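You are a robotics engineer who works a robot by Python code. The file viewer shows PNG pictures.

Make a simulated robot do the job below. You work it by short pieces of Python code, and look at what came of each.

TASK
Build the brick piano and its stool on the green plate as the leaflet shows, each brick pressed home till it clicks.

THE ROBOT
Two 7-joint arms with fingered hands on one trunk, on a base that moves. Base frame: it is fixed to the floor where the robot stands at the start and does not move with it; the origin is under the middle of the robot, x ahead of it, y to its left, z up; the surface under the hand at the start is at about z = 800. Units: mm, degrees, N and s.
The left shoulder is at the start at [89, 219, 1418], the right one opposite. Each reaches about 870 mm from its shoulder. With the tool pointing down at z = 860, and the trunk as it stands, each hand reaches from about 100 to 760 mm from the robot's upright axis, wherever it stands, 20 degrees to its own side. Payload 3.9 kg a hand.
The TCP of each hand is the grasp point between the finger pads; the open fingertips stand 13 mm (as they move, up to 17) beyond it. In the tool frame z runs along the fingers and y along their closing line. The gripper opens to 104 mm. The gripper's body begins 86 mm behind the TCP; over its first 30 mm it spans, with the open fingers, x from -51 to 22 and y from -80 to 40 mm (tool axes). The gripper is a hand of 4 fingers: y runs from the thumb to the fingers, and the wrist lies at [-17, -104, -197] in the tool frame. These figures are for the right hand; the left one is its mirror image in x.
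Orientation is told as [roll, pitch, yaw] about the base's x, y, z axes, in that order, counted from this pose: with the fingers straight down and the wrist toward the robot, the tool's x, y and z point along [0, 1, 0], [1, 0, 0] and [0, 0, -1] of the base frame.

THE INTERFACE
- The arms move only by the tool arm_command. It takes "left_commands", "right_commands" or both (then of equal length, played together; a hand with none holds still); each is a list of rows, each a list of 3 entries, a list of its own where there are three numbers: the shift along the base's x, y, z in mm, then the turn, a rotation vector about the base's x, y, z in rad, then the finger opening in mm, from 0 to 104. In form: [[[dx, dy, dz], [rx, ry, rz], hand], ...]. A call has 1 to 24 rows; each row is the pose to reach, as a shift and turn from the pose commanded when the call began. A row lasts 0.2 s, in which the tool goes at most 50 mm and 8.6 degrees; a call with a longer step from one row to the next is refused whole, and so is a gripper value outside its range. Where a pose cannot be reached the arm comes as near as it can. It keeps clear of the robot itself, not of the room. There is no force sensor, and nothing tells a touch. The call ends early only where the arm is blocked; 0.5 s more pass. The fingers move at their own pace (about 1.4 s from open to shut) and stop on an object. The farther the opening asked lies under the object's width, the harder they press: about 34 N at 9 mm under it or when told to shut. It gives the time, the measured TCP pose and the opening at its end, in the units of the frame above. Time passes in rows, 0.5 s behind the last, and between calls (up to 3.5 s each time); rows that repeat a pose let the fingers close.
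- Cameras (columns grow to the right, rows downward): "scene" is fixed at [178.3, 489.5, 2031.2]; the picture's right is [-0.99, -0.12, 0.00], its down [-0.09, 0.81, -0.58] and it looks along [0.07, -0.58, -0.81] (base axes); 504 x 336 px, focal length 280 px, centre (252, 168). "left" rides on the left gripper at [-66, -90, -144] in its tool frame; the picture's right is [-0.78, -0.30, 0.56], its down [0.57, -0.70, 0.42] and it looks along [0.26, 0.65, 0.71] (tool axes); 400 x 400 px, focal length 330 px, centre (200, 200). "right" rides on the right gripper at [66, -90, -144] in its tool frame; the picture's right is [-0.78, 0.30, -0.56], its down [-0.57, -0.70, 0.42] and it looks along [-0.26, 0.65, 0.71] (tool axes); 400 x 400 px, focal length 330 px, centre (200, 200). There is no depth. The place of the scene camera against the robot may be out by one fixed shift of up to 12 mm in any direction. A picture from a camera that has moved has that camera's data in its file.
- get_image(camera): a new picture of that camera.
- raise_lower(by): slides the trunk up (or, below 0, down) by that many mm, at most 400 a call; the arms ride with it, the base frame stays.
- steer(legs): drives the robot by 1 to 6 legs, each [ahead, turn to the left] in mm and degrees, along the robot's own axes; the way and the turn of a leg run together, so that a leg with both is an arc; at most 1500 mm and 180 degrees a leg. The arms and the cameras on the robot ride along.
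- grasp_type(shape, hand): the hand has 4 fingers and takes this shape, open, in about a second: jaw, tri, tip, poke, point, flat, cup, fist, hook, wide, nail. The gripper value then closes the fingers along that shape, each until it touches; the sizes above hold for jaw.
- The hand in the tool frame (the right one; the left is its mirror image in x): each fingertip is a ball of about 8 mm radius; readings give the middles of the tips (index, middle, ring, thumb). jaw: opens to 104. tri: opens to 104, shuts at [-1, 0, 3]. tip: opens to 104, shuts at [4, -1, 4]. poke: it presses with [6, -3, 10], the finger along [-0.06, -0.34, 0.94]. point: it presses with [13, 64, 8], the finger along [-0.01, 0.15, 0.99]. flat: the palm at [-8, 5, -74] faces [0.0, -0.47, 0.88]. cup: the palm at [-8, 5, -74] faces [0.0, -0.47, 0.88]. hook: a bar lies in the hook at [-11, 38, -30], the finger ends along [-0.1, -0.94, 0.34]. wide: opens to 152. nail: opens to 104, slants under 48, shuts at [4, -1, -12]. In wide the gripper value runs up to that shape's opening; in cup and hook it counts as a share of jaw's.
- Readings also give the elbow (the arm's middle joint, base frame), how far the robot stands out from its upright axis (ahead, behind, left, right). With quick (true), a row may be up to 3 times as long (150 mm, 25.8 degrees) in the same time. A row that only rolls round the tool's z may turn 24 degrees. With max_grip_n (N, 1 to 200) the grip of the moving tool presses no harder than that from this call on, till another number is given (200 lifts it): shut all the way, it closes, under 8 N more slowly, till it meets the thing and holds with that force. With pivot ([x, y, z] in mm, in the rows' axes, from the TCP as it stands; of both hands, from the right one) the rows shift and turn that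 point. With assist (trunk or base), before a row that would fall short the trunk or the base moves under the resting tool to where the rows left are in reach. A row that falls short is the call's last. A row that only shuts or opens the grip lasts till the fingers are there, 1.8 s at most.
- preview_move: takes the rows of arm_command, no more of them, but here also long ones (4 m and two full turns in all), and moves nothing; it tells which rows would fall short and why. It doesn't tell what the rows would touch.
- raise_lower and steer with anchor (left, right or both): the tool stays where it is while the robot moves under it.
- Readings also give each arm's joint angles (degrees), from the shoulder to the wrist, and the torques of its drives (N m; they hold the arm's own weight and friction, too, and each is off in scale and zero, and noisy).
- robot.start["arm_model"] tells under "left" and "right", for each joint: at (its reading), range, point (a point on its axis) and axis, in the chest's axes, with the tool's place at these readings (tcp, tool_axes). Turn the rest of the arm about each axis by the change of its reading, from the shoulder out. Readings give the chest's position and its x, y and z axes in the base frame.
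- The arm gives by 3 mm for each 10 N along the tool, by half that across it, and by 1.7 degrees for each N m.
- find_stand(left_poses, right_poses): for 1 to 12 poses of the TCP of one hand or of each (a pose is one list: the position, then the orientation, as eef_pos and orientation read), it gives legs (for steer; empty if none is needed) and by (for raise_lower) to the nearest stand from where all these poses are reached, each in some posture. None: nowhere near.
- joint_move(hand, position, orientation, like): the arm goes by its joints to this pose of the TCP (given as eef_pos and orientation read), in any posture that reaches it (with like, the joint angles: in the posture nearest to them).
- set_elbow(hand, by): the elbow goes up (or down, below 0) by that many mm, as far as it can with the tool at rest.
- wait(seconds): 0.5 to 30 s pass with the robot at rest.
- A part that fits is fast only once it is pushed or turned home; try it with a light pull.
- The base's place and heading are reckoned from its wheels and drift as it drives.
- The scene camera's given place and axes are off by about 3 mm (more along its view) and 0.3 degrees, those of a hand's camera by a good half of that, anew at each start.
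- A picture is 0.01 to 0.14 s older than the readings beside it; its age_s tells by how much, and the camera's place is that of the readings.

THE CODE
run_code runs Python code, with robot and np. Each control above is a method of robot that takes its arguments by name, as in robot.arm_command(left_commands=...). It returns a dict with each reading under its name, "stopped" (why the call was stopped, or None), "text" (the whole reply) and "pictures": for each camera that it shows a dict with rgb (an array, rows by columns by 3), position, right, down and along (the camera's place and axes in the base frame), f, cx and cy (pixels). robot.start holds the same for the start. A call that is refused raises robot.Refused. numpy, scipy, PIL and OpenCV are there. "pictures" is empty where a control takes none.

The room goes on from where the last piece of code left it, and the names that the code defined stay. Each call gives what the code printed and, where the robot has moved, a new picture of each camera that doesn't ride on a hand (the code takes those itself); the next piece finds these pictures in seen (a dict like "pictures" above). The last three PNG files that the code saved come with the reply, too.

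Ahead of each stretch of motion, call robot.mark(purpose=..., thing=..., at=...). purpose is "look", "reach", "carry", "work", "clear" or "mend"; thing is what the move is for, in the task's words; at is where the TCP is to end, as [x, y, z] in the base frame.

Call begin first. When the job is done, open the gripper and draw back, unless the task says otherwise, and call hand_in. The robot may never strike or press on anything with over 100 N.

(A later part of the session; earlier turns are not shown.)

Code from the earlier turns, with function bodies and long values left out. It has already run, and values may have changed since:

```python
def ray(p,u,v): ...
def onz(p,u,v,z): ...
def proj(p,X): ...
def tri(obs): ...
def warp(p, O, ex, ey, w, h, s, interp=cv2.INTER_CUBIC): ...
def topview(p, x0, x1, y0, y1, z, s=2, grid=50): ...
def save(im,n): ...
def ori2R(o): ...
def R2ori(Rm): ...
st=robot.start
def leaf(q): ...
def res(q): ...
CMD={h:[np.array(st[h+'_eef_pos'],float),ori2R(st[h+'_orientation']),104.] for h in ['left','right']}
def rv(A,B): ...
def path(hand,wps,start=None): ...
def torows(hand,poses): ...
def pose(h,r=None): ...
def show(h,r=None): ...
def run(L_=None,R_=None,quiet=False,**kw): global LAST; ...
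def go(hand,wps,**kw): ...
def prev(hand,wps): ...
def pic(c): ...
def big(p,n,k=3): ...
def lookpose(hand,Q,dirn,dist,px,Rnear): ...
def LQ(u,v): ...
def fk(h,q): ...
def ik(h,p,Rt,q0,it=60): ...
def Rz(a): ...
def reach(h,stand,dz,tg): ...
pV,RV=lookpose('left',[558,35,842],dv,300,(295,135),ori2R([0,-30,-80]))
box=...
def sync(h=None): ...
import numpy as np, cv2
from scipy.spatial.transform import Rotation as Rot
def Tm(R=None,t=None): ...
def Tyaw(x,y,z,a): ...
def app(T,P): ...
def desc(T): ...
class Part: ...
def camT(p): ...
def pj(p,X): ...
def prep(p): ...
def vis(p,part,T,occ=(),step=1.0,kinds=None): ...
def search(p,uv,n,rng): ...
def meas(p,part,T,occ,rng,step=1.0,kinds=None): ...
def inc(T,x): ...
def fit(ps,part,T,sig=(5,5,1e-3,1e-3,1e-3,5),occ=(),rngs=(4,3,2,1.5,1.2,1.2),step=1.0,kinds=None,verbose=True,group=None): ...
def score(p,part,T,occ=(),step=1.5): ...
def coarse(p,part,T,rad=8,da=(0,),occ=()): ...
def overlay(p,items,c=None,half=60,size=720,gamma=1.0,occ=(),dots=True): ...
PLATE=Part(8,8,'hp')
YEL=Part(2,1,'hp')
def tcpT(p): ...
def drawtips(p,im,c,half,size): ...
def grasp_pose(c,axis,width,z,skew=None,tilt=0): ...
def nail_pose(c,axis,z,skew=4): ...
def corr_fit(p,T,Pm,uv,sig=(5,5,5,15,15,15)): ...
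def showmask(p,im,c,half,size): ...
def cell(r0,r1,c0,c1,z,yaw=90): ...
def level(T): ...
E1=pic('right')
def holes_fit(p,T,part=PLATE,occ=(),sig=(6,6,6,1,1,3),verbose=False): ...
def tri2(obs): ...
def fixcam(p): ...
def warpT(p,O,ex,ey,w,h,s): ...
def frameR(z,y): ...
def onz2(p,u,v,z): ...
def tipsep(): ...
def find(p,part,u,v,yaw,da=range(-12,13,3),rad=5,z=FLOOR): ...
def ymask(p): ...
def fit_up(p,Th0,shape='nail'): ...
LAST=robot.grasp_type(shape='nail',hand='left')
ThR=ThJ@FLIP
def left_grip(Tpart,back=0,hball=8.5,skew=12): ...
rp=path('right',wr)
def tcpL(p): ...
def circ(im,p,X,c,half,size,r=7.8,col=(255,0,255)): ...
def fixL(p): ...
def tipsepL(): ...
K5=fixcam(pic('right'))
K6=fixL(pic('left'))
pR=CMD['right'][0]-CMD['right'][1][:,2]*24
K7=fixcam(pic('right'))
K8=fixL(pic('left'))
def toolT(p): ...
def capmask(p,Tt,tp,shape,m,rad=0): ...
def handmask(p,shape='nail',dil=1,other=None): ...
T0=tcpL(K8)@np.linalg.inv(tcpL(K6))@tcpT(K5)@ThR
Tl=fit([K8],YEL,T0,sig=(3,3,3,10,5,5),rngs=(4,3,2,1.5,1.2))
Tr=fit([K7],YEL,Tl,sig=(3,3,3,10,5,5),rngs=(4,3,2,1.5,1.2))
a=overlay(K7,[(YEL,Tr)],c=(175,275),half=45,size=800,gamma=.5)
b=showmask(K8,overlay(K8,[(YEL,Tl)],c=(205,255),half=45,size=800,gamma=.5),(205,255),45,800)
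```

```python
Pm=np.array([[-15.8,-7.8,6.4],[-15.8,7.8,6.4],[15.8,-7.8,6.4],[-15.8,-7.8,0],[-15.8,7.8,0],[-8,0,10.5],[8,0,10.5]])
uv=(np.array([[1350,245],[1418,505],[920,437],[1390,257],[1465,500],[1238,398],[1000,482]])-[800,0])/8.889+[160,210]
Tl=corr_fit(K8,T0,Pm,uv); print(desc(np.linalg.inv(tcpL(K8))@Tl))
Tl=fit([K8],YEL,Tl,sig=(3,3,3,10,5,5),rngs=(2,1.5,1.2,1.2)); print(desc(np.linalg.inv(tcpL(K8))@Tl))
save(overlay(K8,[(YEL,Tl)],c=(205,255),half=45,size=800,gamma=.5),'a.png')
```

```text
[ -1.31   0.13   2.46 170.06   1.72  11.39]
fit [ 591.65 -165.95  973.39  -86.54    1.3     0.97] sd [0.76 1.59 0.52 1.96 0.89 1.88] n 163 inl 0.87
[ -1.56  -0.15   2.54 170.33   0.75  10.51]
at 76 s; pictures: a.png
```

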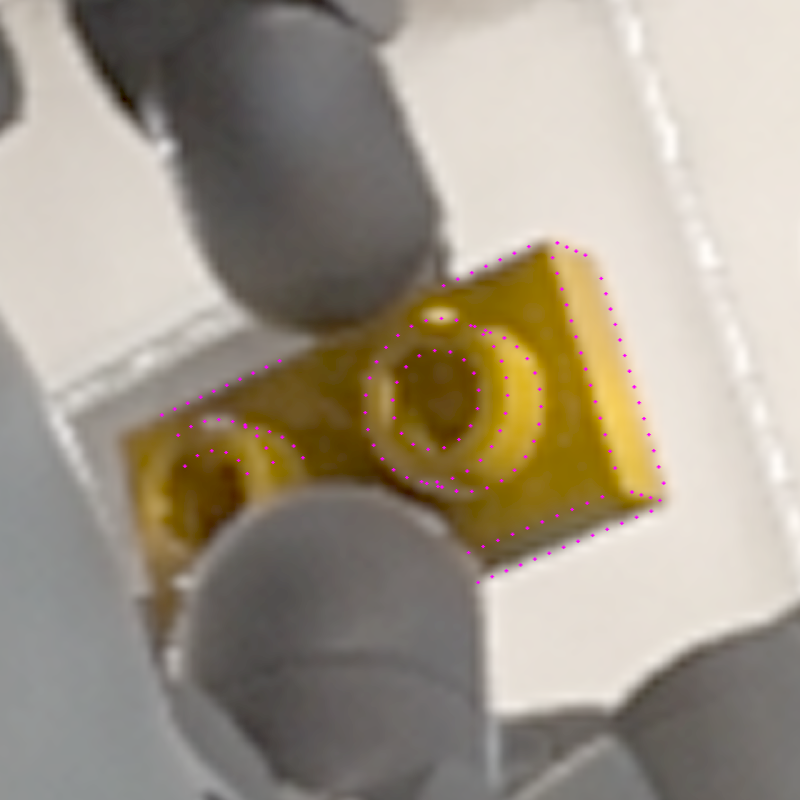

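```python
Tj=fit([K7,K8],YEL,inc(Tl,np.r_[(Tr[:3,3]-Tl[:3,3])*.6,0,0,0]),sig=(3,3,3,3,3,3),rngs=(4,3,2.5,2,2)); ThL=np.linalg.inv(tcpL(K8))@Tj; print(desc(ThL))
ThL=Tm(Rot.from_euler('xyz',[170.7,1.2,10.3],degrees=True).as_matrix(),[-3,-1.8,-1.5])
TP=Tyaw(536,31,799,-14.7)
TGT=cell(3,3,3,4,6.4,-90)
Tt=TP@Tyaw(0,0,17,0)@TGT@np.linalg.inv(ThL); pt_,Rt_=Tt[:3,3],Tt[:3,:3]; print(pt_,R2ori(Rt_))
az,el=np.radians(-98),np.radians(27)
dv=-np.array([np.cos(az)*np.cos(el),np.sin(az)*np.cos(el),np.sin(el)])
pO,RO=lookpose('right',[545,30,815],dv,290,(105,150),ori2R([0,-30,80])); print(pO,R2ori(RO))
boxR=box*[-1,1,1]; print((boxR@RO.T+pO).round())
p0,Ra,_=CMD['left']; r=rv(Ra,Rt_)
wl=[dict(p=p0+[0,45,0],v=16),dict(p=(p0+pt_)/2+[0,25,15],R=Rot.from_rotvec(r*.55).as_matrix()@Ra,om=7),dict(p=pt_+[0,0,25],R=Rt_,om=7),dict(p=pt_,v=10)]
wr=[dict(p=CMD['right'][0]+[0,-25,0],n=3),dict(p=pO+[0,-40,40],R=RO,w=10),dict(p=pO,v=15)]
print(prev('left',wl),prev('right',wr),len(path('left',wl)),len(path('right',wr)))
```

```text
fit [ 589.74 -160.53  973.22  -88.89   -2.46    3.98] sd [0.18 0.33 0.17 1.25 0.6  1.13] n 275 inl 0.47
[ -3.15  -1.91  -2.7  168.15   4.53  13.49]
[541.98227615  26.07952413 820.65287331] [  0.49714043   9.36335338 175.73831988]
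[599.21567201 -99.79375187 851.83490765] [ -0.64530228 -23.37575578  79.65145596]
[[ 553. -208.  943.]
 [ 560. -173.  861.]
 [ 574.  -91.  994.]
 [ 581.  -57.  912.]
 [ 627. -222.  943.]
 [ 635. -187.  862.]
 [ 649. -105.  995.]
 [ 656.  -71.  913.]
 [ 583. -108.  834.]
 [ 588.  -77.  847.]
 [ 637. -118.  834.]
 [ 642.  -87.  848.]
 [ 583. -273.  992.]]
left hand would fall short: row 3, 4 (row 3: the arm would meet the robot's body; short by 21.0 mm and 12.0 degrees; another posture of the arm reaches the last pose; with assist the robot looks for a place from which the rows are in reach)
left fingertips at the last pose, as now bent (base frame): [[531.0, 36.0, 829.0], [535.0, 17.0, 875.0], [535.0, -2.0, 883.0], [556.0, 26.0, 835.0]] every row is in reach
right fingertips at the last pose, as now bent (base frame): [[593.0, -77.0, 874.0], [606.0, -123.0, 892.0], [623.0, -132.0, 899.0], [593.0, -133.0, 851.0]] 26 23
at 76 s; pictures: scene
```

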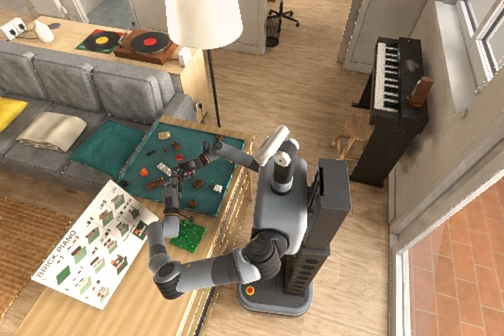

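```python
TGT=cell(3,3,3,4,6.4,90)
Tt=TP@Tyaw(0,0,17,0)@TGT@np.linalg.inv(ThL); pt_,Rt_=Tt[:3,3],Tt[:3,:3]; print(pt_,R2ori(Rt_))
az,el=np.radians(-98),np.radians(33)
dv=-np.array([np.cos(az)*np.cos(el),np.sin(az)*np.cos(el),np.sin(el)])
pO,RO=lookpose('right',[545,30,818],dv,285,(105,150),ori2R([0,-30,80])); print(pO,R2ori(RO),(boxR@RO.T+pO)[:,2].min())
p0,Ra,_=CMD['left']; r=rv(Ra,Rt_)
wl=[dict(p=p0+[0,45,0],v=16),dict(p=(p0+pt_)/2+[0,25,15],R=Rot.from_rotvec(r*.55).as_matrix()@Ra,om=7),dict(p=pt_+[0,0,25],R=Rt_,om=7),dict(p=pt_,v=10)]
wr=[dict(p=CMD['right'][0]+[0,-25,0],n=3),dict(p=pO+[0,-40,40],R=RO,w=10),dict(p=pO,v=15)]
t1,t2=prev('left',wl),prev('right',wr); print(t1,t2,len(path('left',wl)),len(path('right',wr)))
if 'every row' in t1 and 'every row' in t2:
    robot.mark(purpose='carry',thing='yellow 1x2 plate',at=[float(x) for x in pt_])
    run(path('left',wl),path('right',wr))
    print(tipsepL())
    M1=fixcam(pic('right')); M2=fixL(pic('left')); big(M1,'a.png'); big(M2,'b.png')
```

```text
[545.4940079   31.86034876 820.65287331] [ 0.49714043  9.36335338 -4.26168012]
[600.44533491 -91.14862476 864.5959192 ] [ -0.93556369 -17.38183187  79.77154258] 847.8331404068157
every row is in reach
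left fingertips at the last pose, as now bent (base frame): [[558.0, 23.0, 829.0], [554.0, 42.0, 875.0], [554.0, 61.0, 883.0], [534.0, 33.0, 835.0]] every row is in reach
right fingertips at the last pose, as now bent (base frame): [[595.0, -66.0, 884.0], [608.0, -110.0, 907.0], [625.0, -119.0, 914.0], [594.0, -124.0, 868.0]] 22 23
left t 79.0 pos [569.1 -36.1 907.7] ori [-22.7, -21.2, -27.1] w 0.0 | err [ 23.6 -68.   87. ] [-30.9 -22.9 -24.4] stop None
right t 79.0 pos [ 595.8 -154.1  927.9] ori [43.3, -24.3, 43.0] w 23.3 | err [ -4.6 -63.   63.3] [ 25.6  33.2 -19.4] stop None
(array([ -6.7,   1.9, -12.1]), array([ -0.1,  -8.2, -13.1]), np.float64(12.1), array([ 10.8,  -2.9, -50.1]))
at 79 s; pictures: scene, a.png, b.png
```

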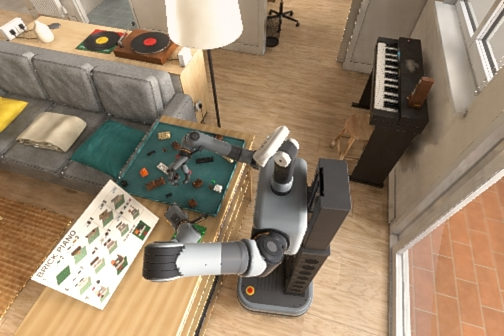

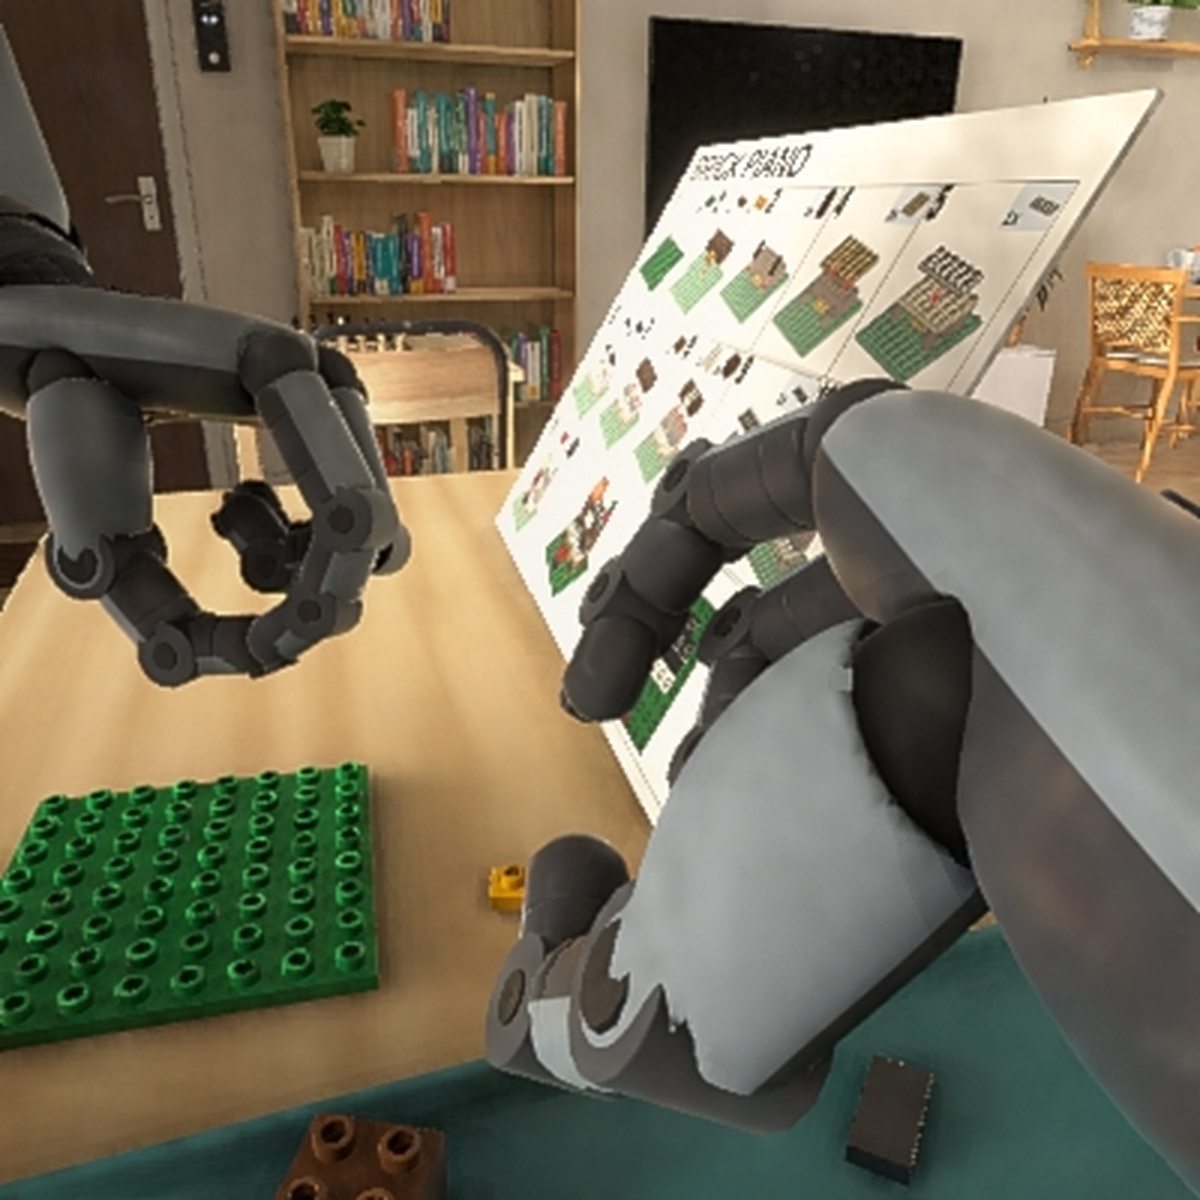

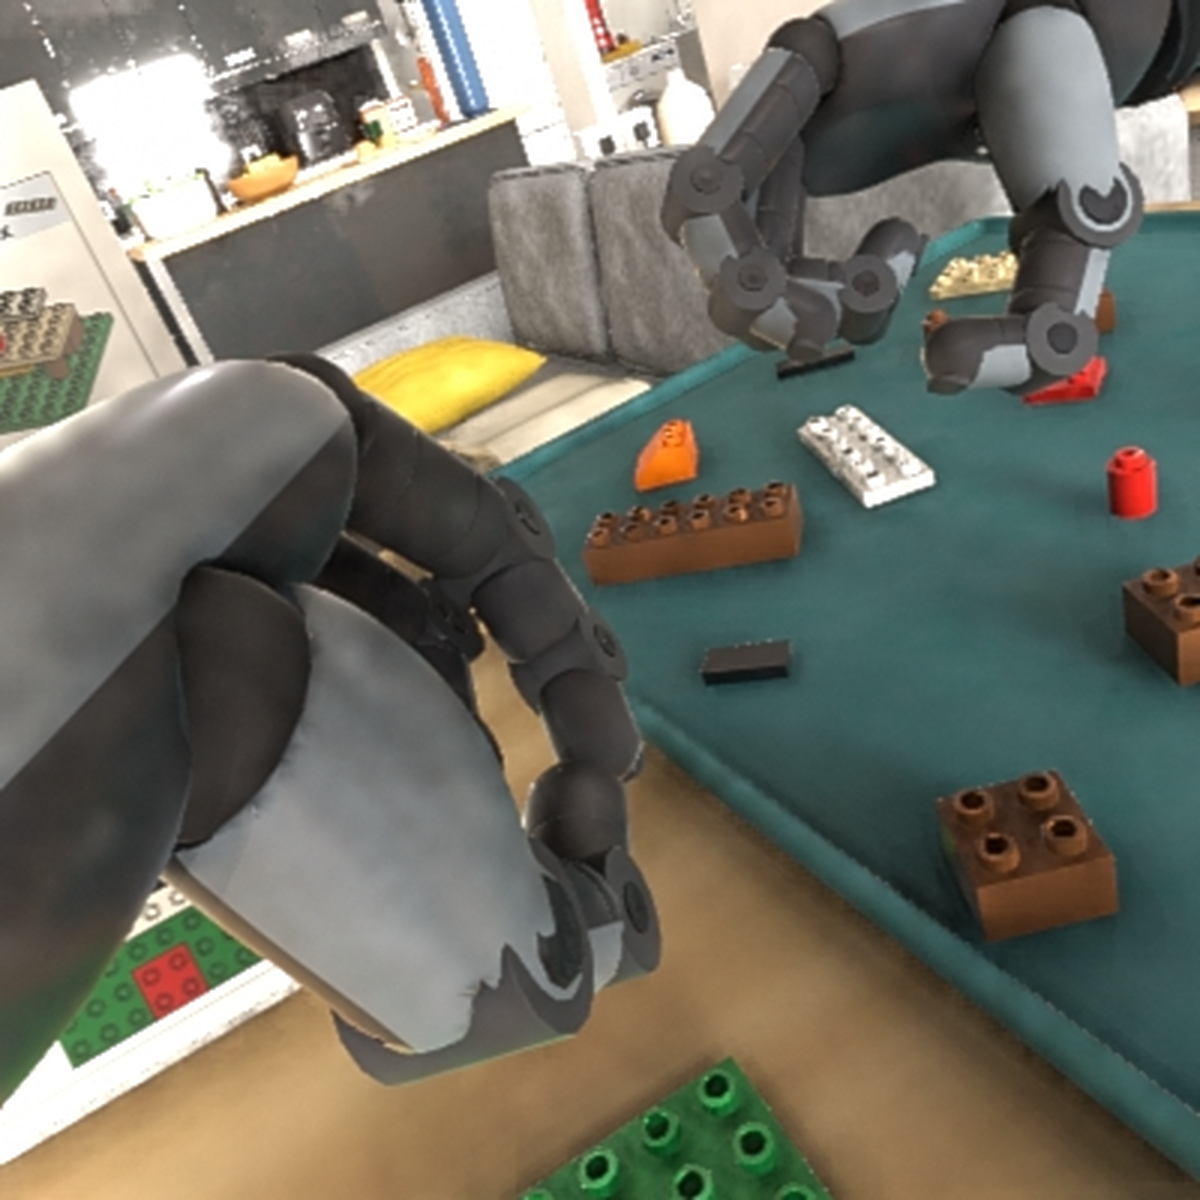

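```python
print(LAST['text'])
print({k:v for k,v in LAST.items() if k not in st and k!='text'})
print(robot.preview_move(left_commands=[[[0,0,0],[0,0,0],0]],right_commands=[[[0,0,0],[0,0,0],23]])['text'])
```

```text
time: 79.0
left_eef_pos: [569.1, -36.1, 907.7]
left_orientation: [-22.7, -21.2, -27.1]
left_width: 0.0
left_shape: nail
left_fingertips: [[-6.7, 1.9, -12.1], [10.8, -2.9, -50.1], [29.8, -7.1, -58.1], [-0.1, -8.2, -13.1]]
left_joint angles: [116.3, 44.3, -146.3, 119.8, -43.6, -40.4, -172.7]
left_joint torques: [14.2, 4.4, 3.82, -1.31, 0.01, -1.09, -0.09]
left_elbow: [439.5, 297.6, 1325.2]
left hand out of reach, approached as far as the arm can: row 13 (row 13: joint 3, 7 at its end (1 is at the shoulder); short by 8.0 mm and 4.0 degrees)
right_eef_pos: [595.8, -154.1, 927.9]
right_orientation: [43.3, -24.3, 43.0]
right_width: 23.3
right_shape: nail
right_fingertips: [[9.6, 18.5, -12.0], [-11.0, -3.4, -46.2], [-30.5, -7.1, -54.3], [0.7, -20.3, -12.7]]
right_joint angles: [9.0, 25.9, 7.7, 107.8, 95.6, -84.0, -18.0]
right_joint torques: [9.75, 5.95, 3.37, 7.13, 0.59, 0.56, -0.15]
right_elbow: [246.7, -348.5, 918.0]
left joints allow a turn about the tool's z of: [140.0, 0.0]
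right joints allow a turn about the tool's z of: [210.0, -150.0]
trunk travel left (down, up): [-622.0, 318.0]
robot x, y, heading: [98.0, -0.8, 0.1]
stands out: [576.0, 235.0, 365.0, 414.0]
chest position: [98.2, 0.1, 1170.5]
chest axes: [[1.0, -0.0012, -0.0002], [0.0012, 1.0, -0.0002], [0.0002, 0.0002, 1.0]]
{'left hand out of reach, approached as far as the arm can': 'row 13 (row 13: joint 3, 7 at its end (1 is at the shoulder); short by 8.0 mm and 4.0 degrees)', "left joints allow a turn about the tool's z of": [140.0, 0.0], "right joints allow a turn about the tool's z of": [210.0, -150.0]}
every row is in reach
left fingertips at the last pose, as now bent (base frame): [[566.0, -36.0, 921.0], [567.0, -1.0, 946.0], [573.0, 19.0, 944.0], [561.0, -26.0, 916.0]]
right fingertips at the last pose, as now bent (base frame): [[605.0, -149.0, 950.0], [614.0, -192.0, 951.0], [627.0, -207.0, 943.0], [586.0, -176.0, 930.0]]
at 79 s; pictures: scene
```

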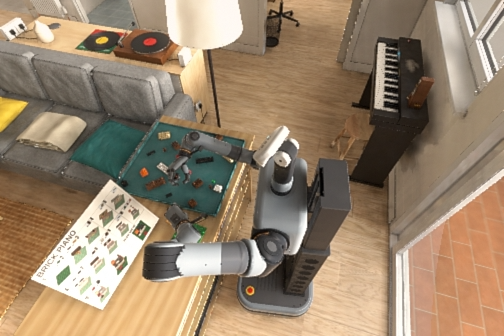

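```python
def short(r): return [k for k in r if 'out of reach' in k or 'short' in k or 'blocked' in k]
def resync(h):
    # commanded pose from the previewed fingertips and the readings
    p,Rm=pose(h); t=robot.preview_move(**{h+'_commands':[[[0,0,0],[0,0,0],float(CMD[h][2])]]})
    F=np.array(t[h+' fingertips at the last pose, as now bent (base frame)']); d=(F-(np.array(LAST[h+'_fingertips'])@Rm.T+p)).mean(0)
    CMD[h][0]=p+d; CMD[h][1]=Rm; print('resync',h,CMD[h][0].round(1),d.round(1))
def run(L_=None,R_=None,quiet=False,check=True,**kw):
    global LAST
    ps={k:list(v) for k,v in (('left',L_),('right',R_)) if v}
    n=max(len(v) for v in ps.values())
    for v in ps.values(): v+= [v[-1]]*(n-len(v))
    for i in range(0,n,24):
        a={h+'_commands':torows(h,v[i:i+24]) for h,v in ps.items()}
        if check:
            t=robot.preview_move(**a)['text']
            if 'fall short' in t: raise RuntimeError(t)
        r=robot.arm_command(**a,**kw); LAST=r
        for h,v in ps.items(): CMD[h]=list(v[i:i+24][-1])
        if r['stopped'] or short(r):
            print('ENDED EARLY',r['stopped'],[(k,r[k]) for k in short(r)])
            for h in ps: resync(h)
            raise RuntimeError('ended early')
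    if not quiet:
        for h in ps: show(h)
    return r
CMD['right'][2]=23.3; CMD['left'][2]=0
resync('left'); resync('right')
print(rp and path.__name__)
s=16
def sideview(p,Tt,x,sgn):
    im=warpT(p,app(Tt,[x,-55*sgn,-35]),sgn*Tt[:3,1],Tt[:3,2],110,42,s); im=(255*(im/255.)**.55).astype(np.uint8)
    for y in range(-50,51,10):
        cv2.putText(im,str(y),(int((55+y*sgn)*s)-10,15),0,.5,(255,0,255),1)
        for z in range(-30,6,10): cv2.drawMarker(im,(int((55+y*sgn)*s),int((z+35)*s)),(255,0,255),0,7,1); cv2.putText(im,str(z),(0,int((z+35)*s)),0,.5,(255,0,255),1)
    return im
print(app(np.linalg.inv(tcpT(M1)),camT(M2)[:3,3]),M1['tips'])
save(np.vstack([sideview(M2,tcpT(M1),9.5,-1),sideview(M2,tcpT(M1),0.5,-1)]),'a.png')
save(np.hstack([overlay(M2,[],c=(300,110),half=55,size=900,gamma=.55,dots=False),overlay(M1,[],c=(85,205),half=45,size=900,gamma=.55,dots=False)]),'b.png')
```

```text
resync left [569.6 -35.7 907.6] [ 0.5  0.4 -0.1]
resync right [ 596.8 -154.3  928.9] [ 1.  -0.2  1. ]
path
[227.41206584  44.84950797 101.8404012 ] [[  9.6  18.5 -12. ]
 [-11.   -3.4 -46.2]
 [-30.5  -7.1 -54.3]
 [  0.7 -20.3 -12.7]]
at 79 s; pictures: scene, a.png, b.png
```

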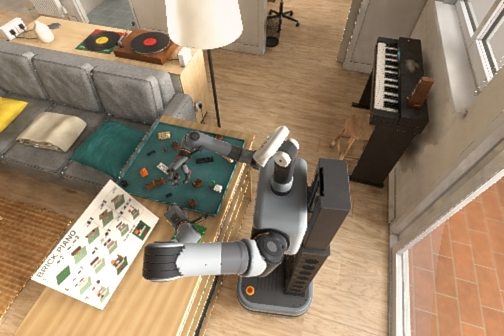

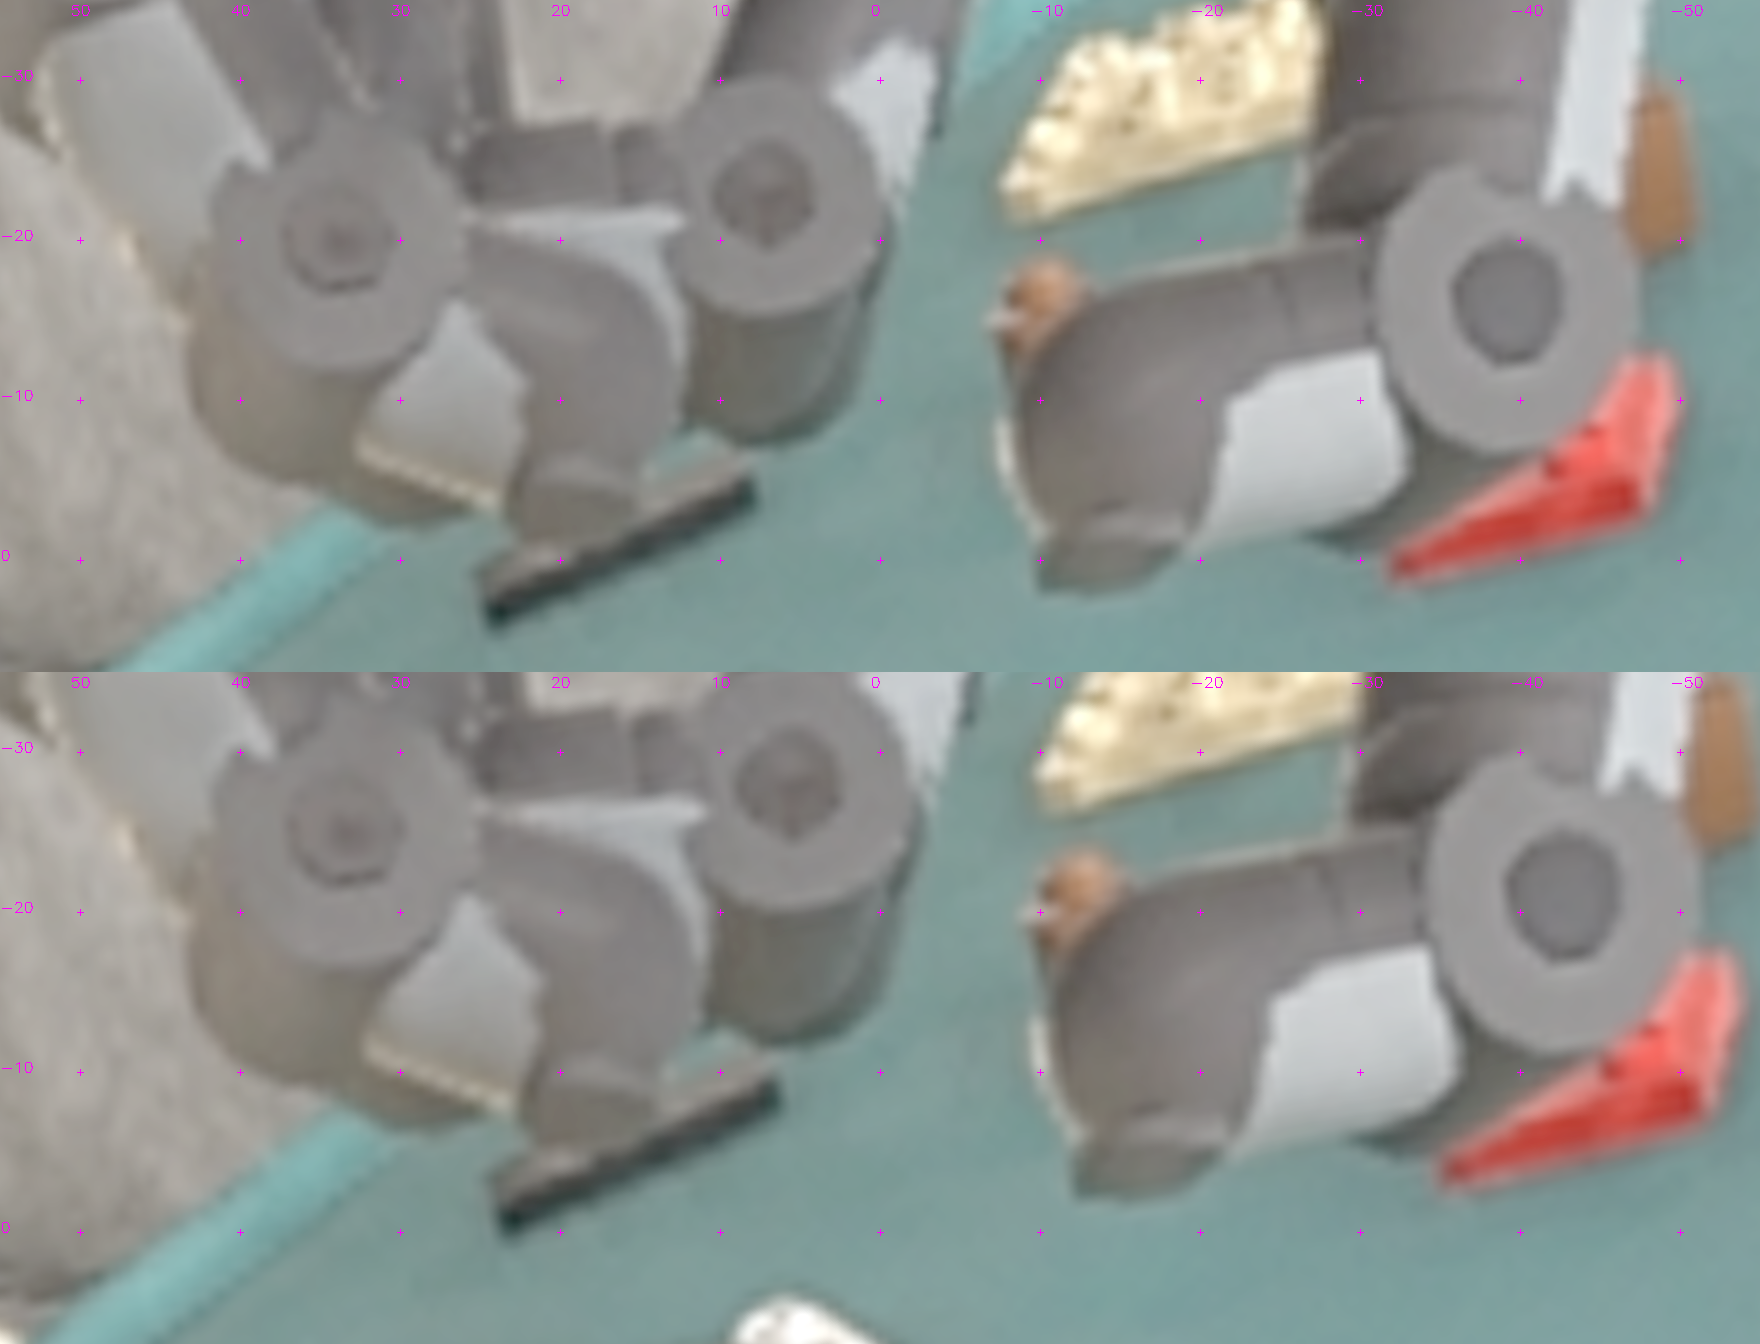

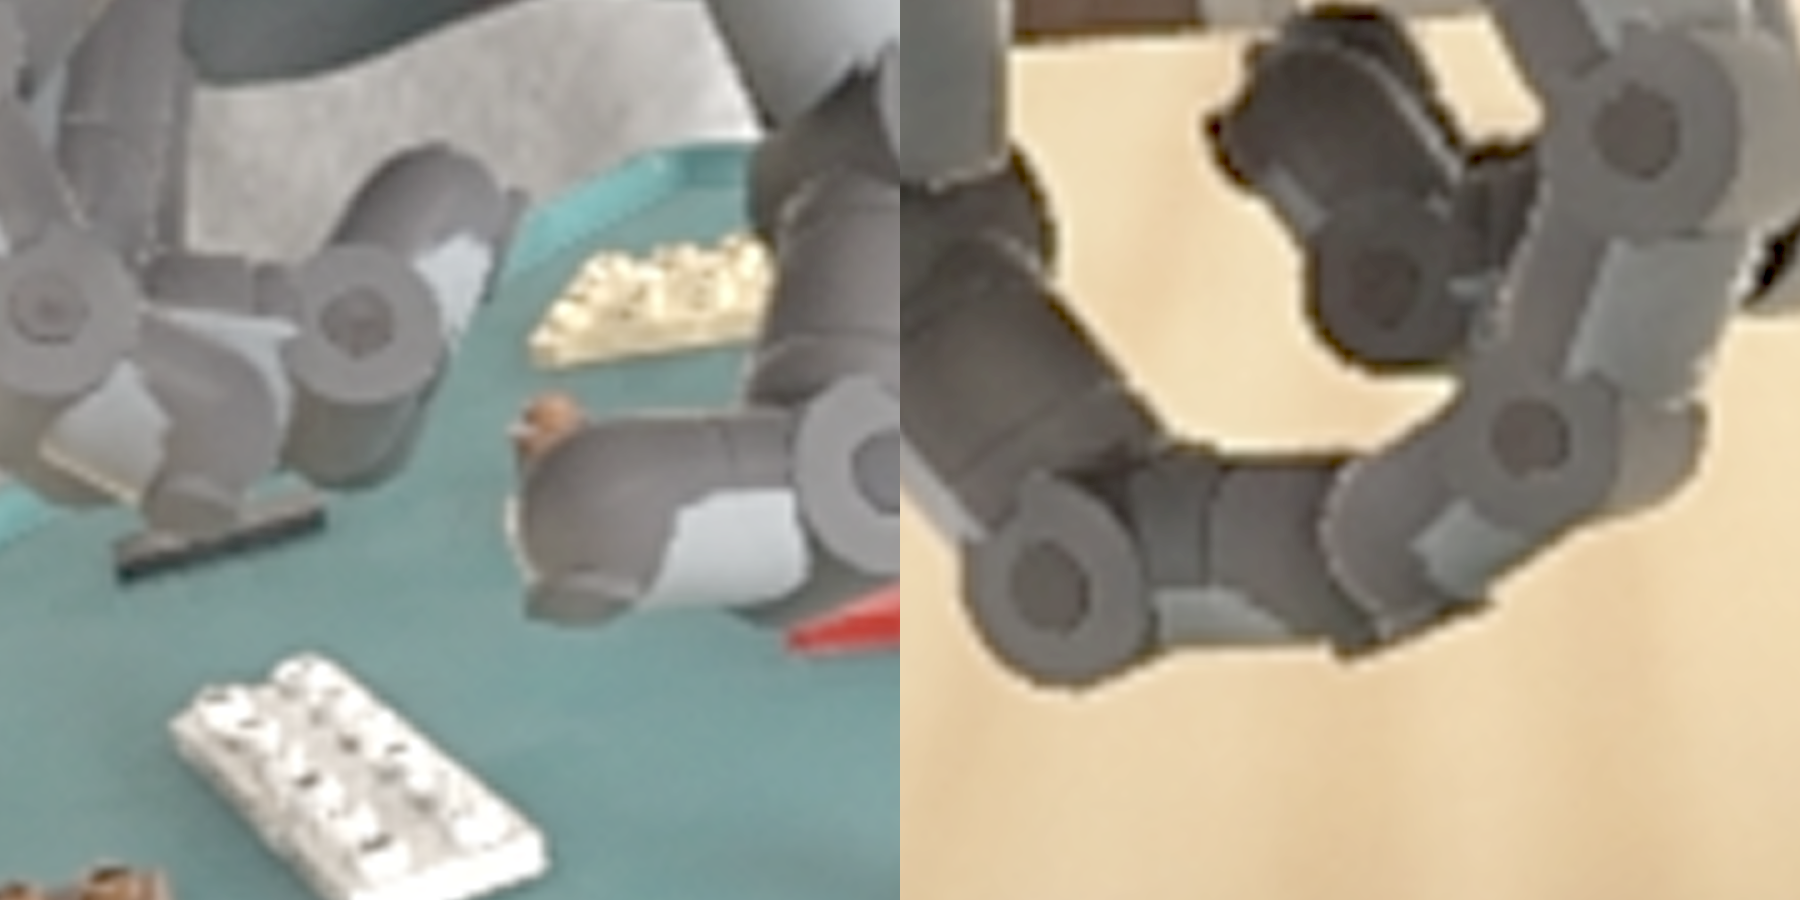

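```python
TAB=798.0
handmask(M1,'nail',0)
T=holes_fit(M1,Tyaw(535.5,32.3,797.7,-14.7),verbose=True); TM1=fit([M1],PLATE,T,sig=(5,5,5,.3,.3,5),rngs=(2,1.5,1.2,1.2))
X=onz2(M1,508/3,872/3,TM1[2,3]+10.5); print(X)
for uv in((490,908),(489,880),(495,866),(520,909)): print(onz2(M1,uv[0]/3,uv[1]/3,TM1[2,3]).round(1),onz2(M1,uv[0]/3,uv[1]/3,TM1[2,3]+6.4).round(1))
save(overlay(M1,[(PLATE,TM1)],c=(150,295),half=45,size=900,gamma=.8),'a.png')
print('leaflet corner',onz2(E1,680/3,378/3,TAB+3), onz2(E1,110/3,0,TAB+3))
lp=path('left',[dict(p=CMD['left'][0]+[0,60,15],R=ori2R([-15,-30,-55])),dict(p=pV+[0,0,25],R=RV),dict(p=pV,v=15)])
print(len(lp),robot.preview_move(left_commands=torows('left',lp))['text'])
S4=pic('scene'); save(topview(S4,480,760,-150,150,803,3),'b.png')
```

```text
holes 44 [534.45  30.27 801.23  -0.18  -0.22 -14.86]
fit [534.59  32.11 799.95   0.11   0.06 -14.72] sd [0.06 0.42 0.29 0.09 0.1  0.08] n 4481 inl 0.78
[634.62921534 -23.30313634 810.45242456]
[626.2 -26.1 800. ] [623.4 -33.5 806.4]
[631.9 -11.5 800. ] [628.9 -19.3 806.4]
[637.   -4.9 800. ] [633.9 -12.9 806.4]
[635.3 -31.5 800. ] [632.3 -38.7 806.4]
leaflet corner [696.22012708 -36.6292554  801.        ] [738.16322015 133.31251598 801.        ]
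10 every row is in reach
left fingertips at the last pose, as now bent (base frame): [[603.0, 182.0, 893.0], [615.0, 204.0, 928.0], [632.0, 215.0, 934.0], [608.0, 194.0, 891.0]]
at 79 s; pictures: scene, a.png, b.png
```

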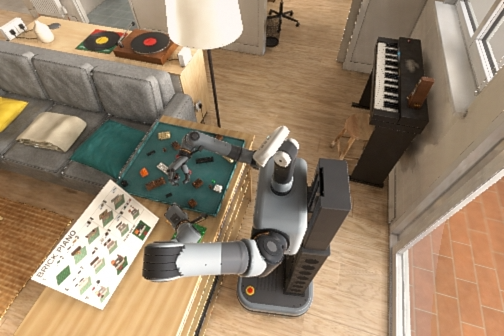

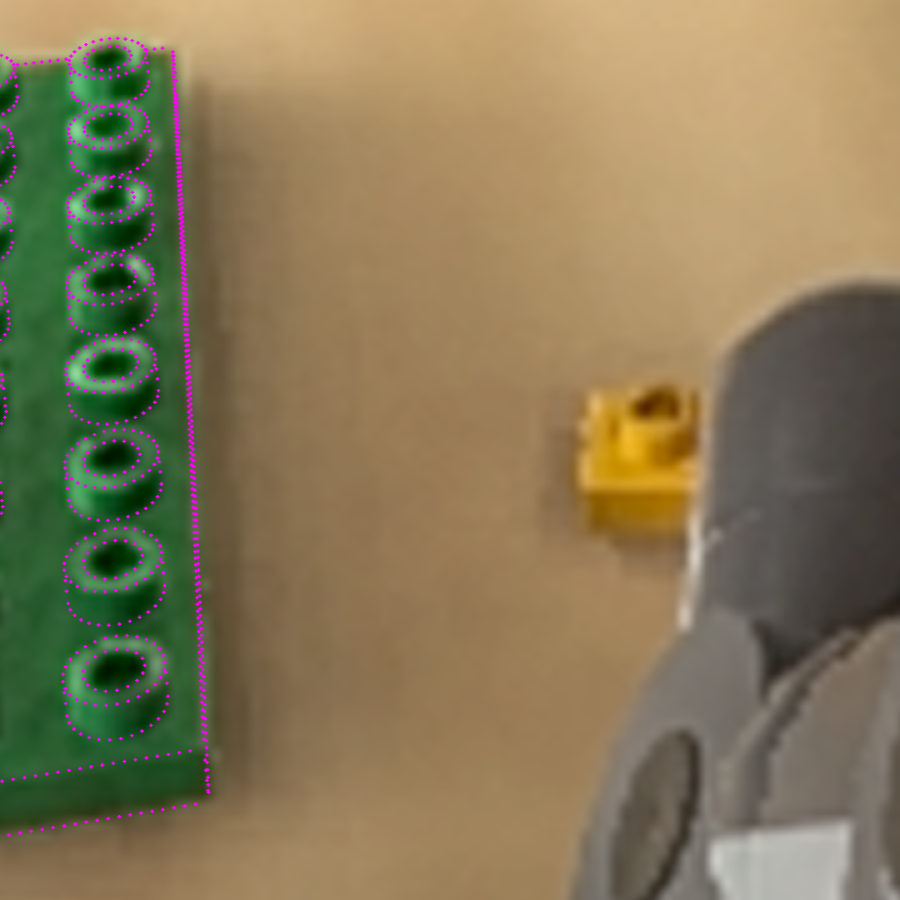

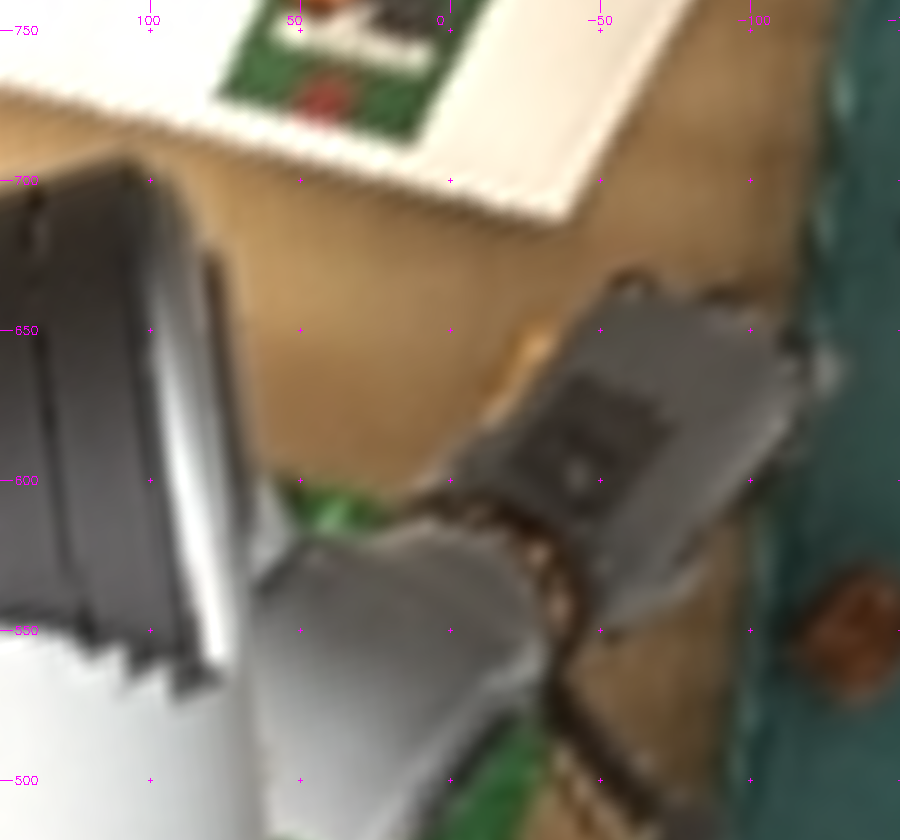

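```python
pg,Rg=nail_pose([641.5,-27.3],60,TAB+50,skew=10)
rp=path('right',[dict(p=(CMD['right'][0]+pg)/2+[0,-15,20],R=Rot.from_rotvec(rv(CMD['right'][1],Rg)*.6).as_matrix()@CMD['right'][1],n=6),dict(p=pg,R=Rg,w=27,v=20)])
robot.mark(purpose='mend',thing='yellow 1x2 plate',at=[float(x) for x in pg])
lp=path('left',[dict(p=CMD['left'][0]+[0,60,15],R=ori2R([-15,-30,-55])),dict(p=pV+[0,0,25],R=RV),dict(p=pV,v=15)])
run(lp,rp)
print(LAST['left_joint angles'],LAST['right_joint angles'])
N1=fixcam(pic('right')); N2=fixL(pic('left')); big(N1,'a.png'); big(N2,'b.png')
```

```text
left t 82.0 pos [611.3 181.4 882. ] ori [2.5, -20.7, -77.3] w 0.0 | err [-0.1 -0.2  0.7] [-0.1 -0.2  0.3] stop None
right t 82.0 pos [644.9 -30.  835.1] ori [-0.1, 0.4, 50.2] w 27.1 | err [-0.8 -0.5 -0.7] [-0.4  0.2  0.2] stop None
[111.7, 66.4, -144.3, 96.0, -147.0, -42.6, -127.7] [24.3, 24.7, -34.5, 108.7, 37.1, -73.9, -1.0]
at 82 s; pictures: scene, a.png, b.png
```

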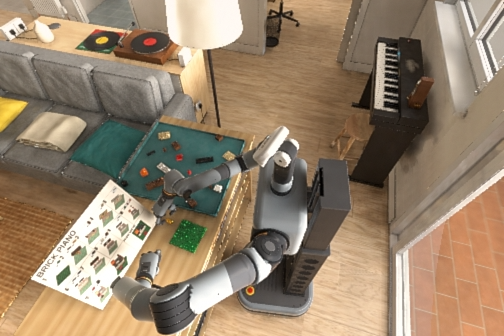

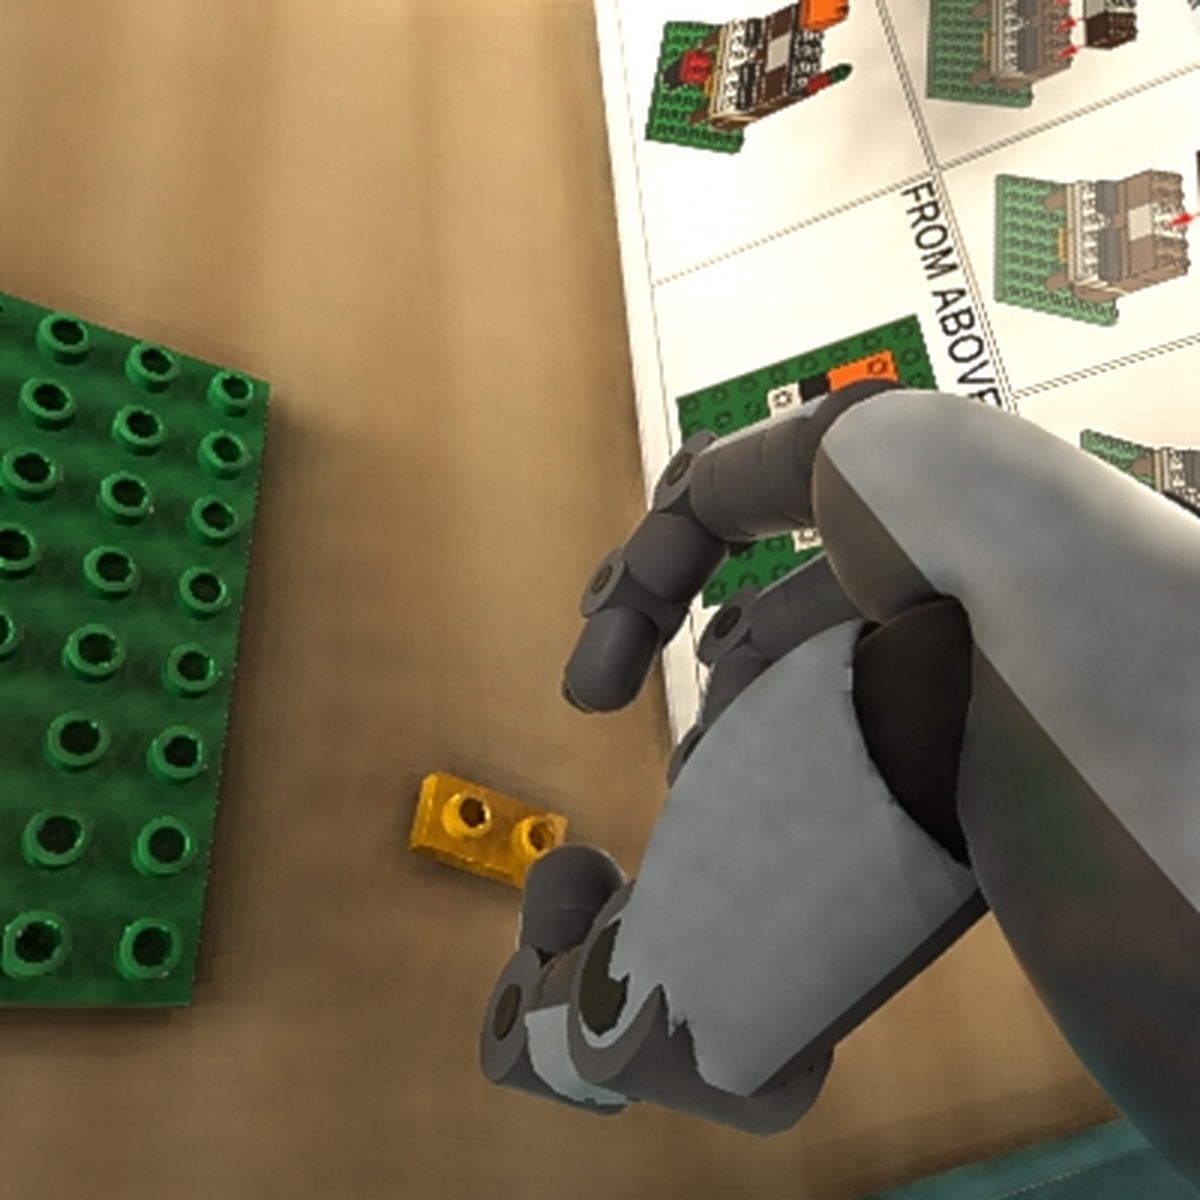

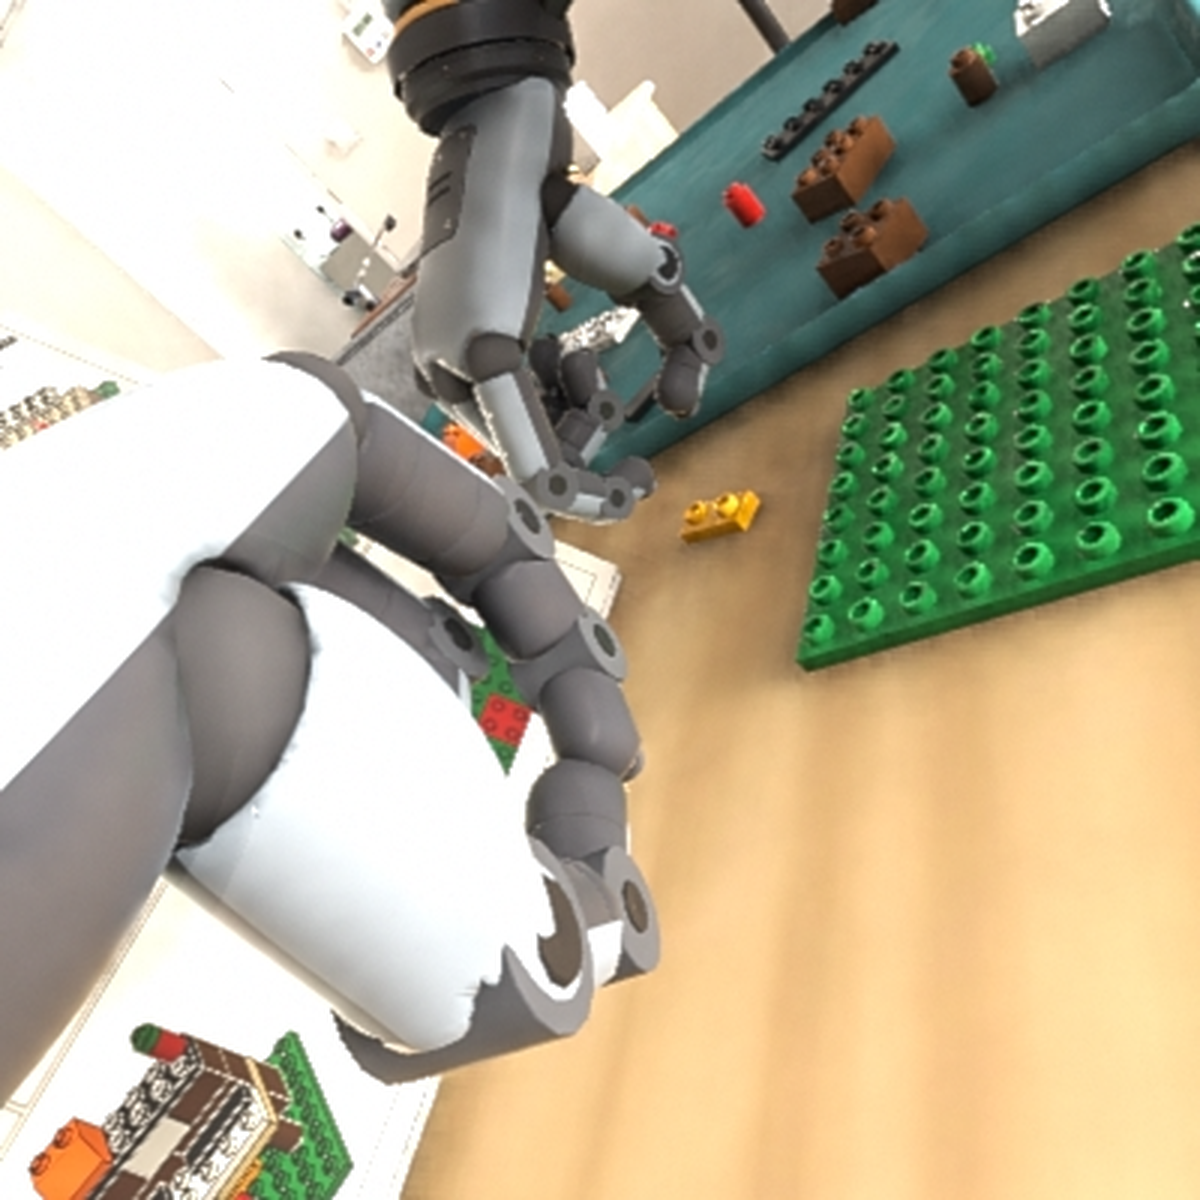

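```python
TP=Tyaw(535,32,798.5,-14.7)
BUILT=[]   # (part, pose in the plate frame)
def built(): return [(pt,TP@T) for pt,T in BUILT]
def palmcaps(Tt):
    c=[([5,35,-70],[0,-30,-120],22),([-25,35,-70],[-25,-30,-120],24),([5,-35,-50],[10,-30,-90],20),([-11,25,-38],[-11,-5,-42],11),([-30,25,-42],[-30,-5,-48],11),([-11,25,-38],[-11,35,-70],11),([-30,25,-42],[-30,35,-70],11),([9,40,-35],[9,38,-70],11),([-10,-60,-150],[-17,-104,-197],40),([66,-95,-155],[10,-80,-165],16)]
    return [(app(Tt,a),app(Tt,b),r) for a,b,r in c]
def register(p,shape,held=None,right=None,sig=(4,4,4,.3,.3,.6),guess=None,verbose=True):
    p.pop('T',None); (fixcam if p['cam']=='right' else fixL)(p); p['T0']=p['T'].copy()
    if p['cam']=='right': handmask(p,shape,2)
    else:
        if LREG is not None: p['T']=LREG.copy()
        handmask(p,'nail',3,other=(tcpT(right),right['tips'],shape) if right is not None else None)
        if right is not None: p['caps']=palmcaps(tcpT(right))
    occ=[held] if held else []
    T=TP.copy() if guess is None else guess
    if p['cam']=='right' or LREG is None: T=holes_fit(p,T,occ=occ+[(a,T@b) for a,b in BUILT],sig=(4,4,4,.3,.3,.6))
    T=fit([p],None,T,sig=sig,occ=occ,rngs=(2,1.5,1.2,1.2),step=1.5,group=[(PLATE,np.eye(4))]+BUILT,verbose=verbose)
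    p['T']=TP@np.linalg.inv(T)@p['T']; return p
LREG=None
register(N1,'nail'); register(N2,'nail',right=N1); LREG=N2['T'].copy()
T=coarse(N1,YEL,Tyaw(641.5,-27.3,TP[2,3],-30),6,range(-12,13,3)); Ty=fit([N1,N2],YEL,T,sig=(5,5,3,.1,.1,5))
print(desc(tcpT(N1)),CMD['right'][0])
def both(pr,pl,items,half=(50,32),size=800,gamma=.6,c=None,dots=True):
    X=c if c is not None else app(items[0][1],[0,0,items[0][0].h/2])
    return np.hstack([overlay(p,items,c=pj(p,X),half=h,size=size,gamma=gamma,dots=dots) for p,h in zip((pr,pl),half)])
save(both(N1,N2,[(YEL,Ty),(PLATE,TP)],half=(110,50)),'a.png')
```

```text
fit [536.08  30.9  799.04  -0.09  -0.09 -14.81] sd [0.1  0.13 0.35 0.2  0.25 0.08] n 956 inl 0.89
fit [536.56  32.12 800.03  -0.27   0.05 -14.35] sd [0.09 0.45 0.29 0.11 0.11 0.1 ] n 2625 inl 0.71
fit [643.18 -27.44 798.28  -0.    -0.   -27.11] sd [0.16 0.12 0.19 0.1  0.1  0.71] n 473 inl 0.82
[ 643.    -29.94  833.53 -179.73   -0.12  140.28] [645.66659205 -29.49077856 835.8       ]
at 82 s; pictures: a.png
```

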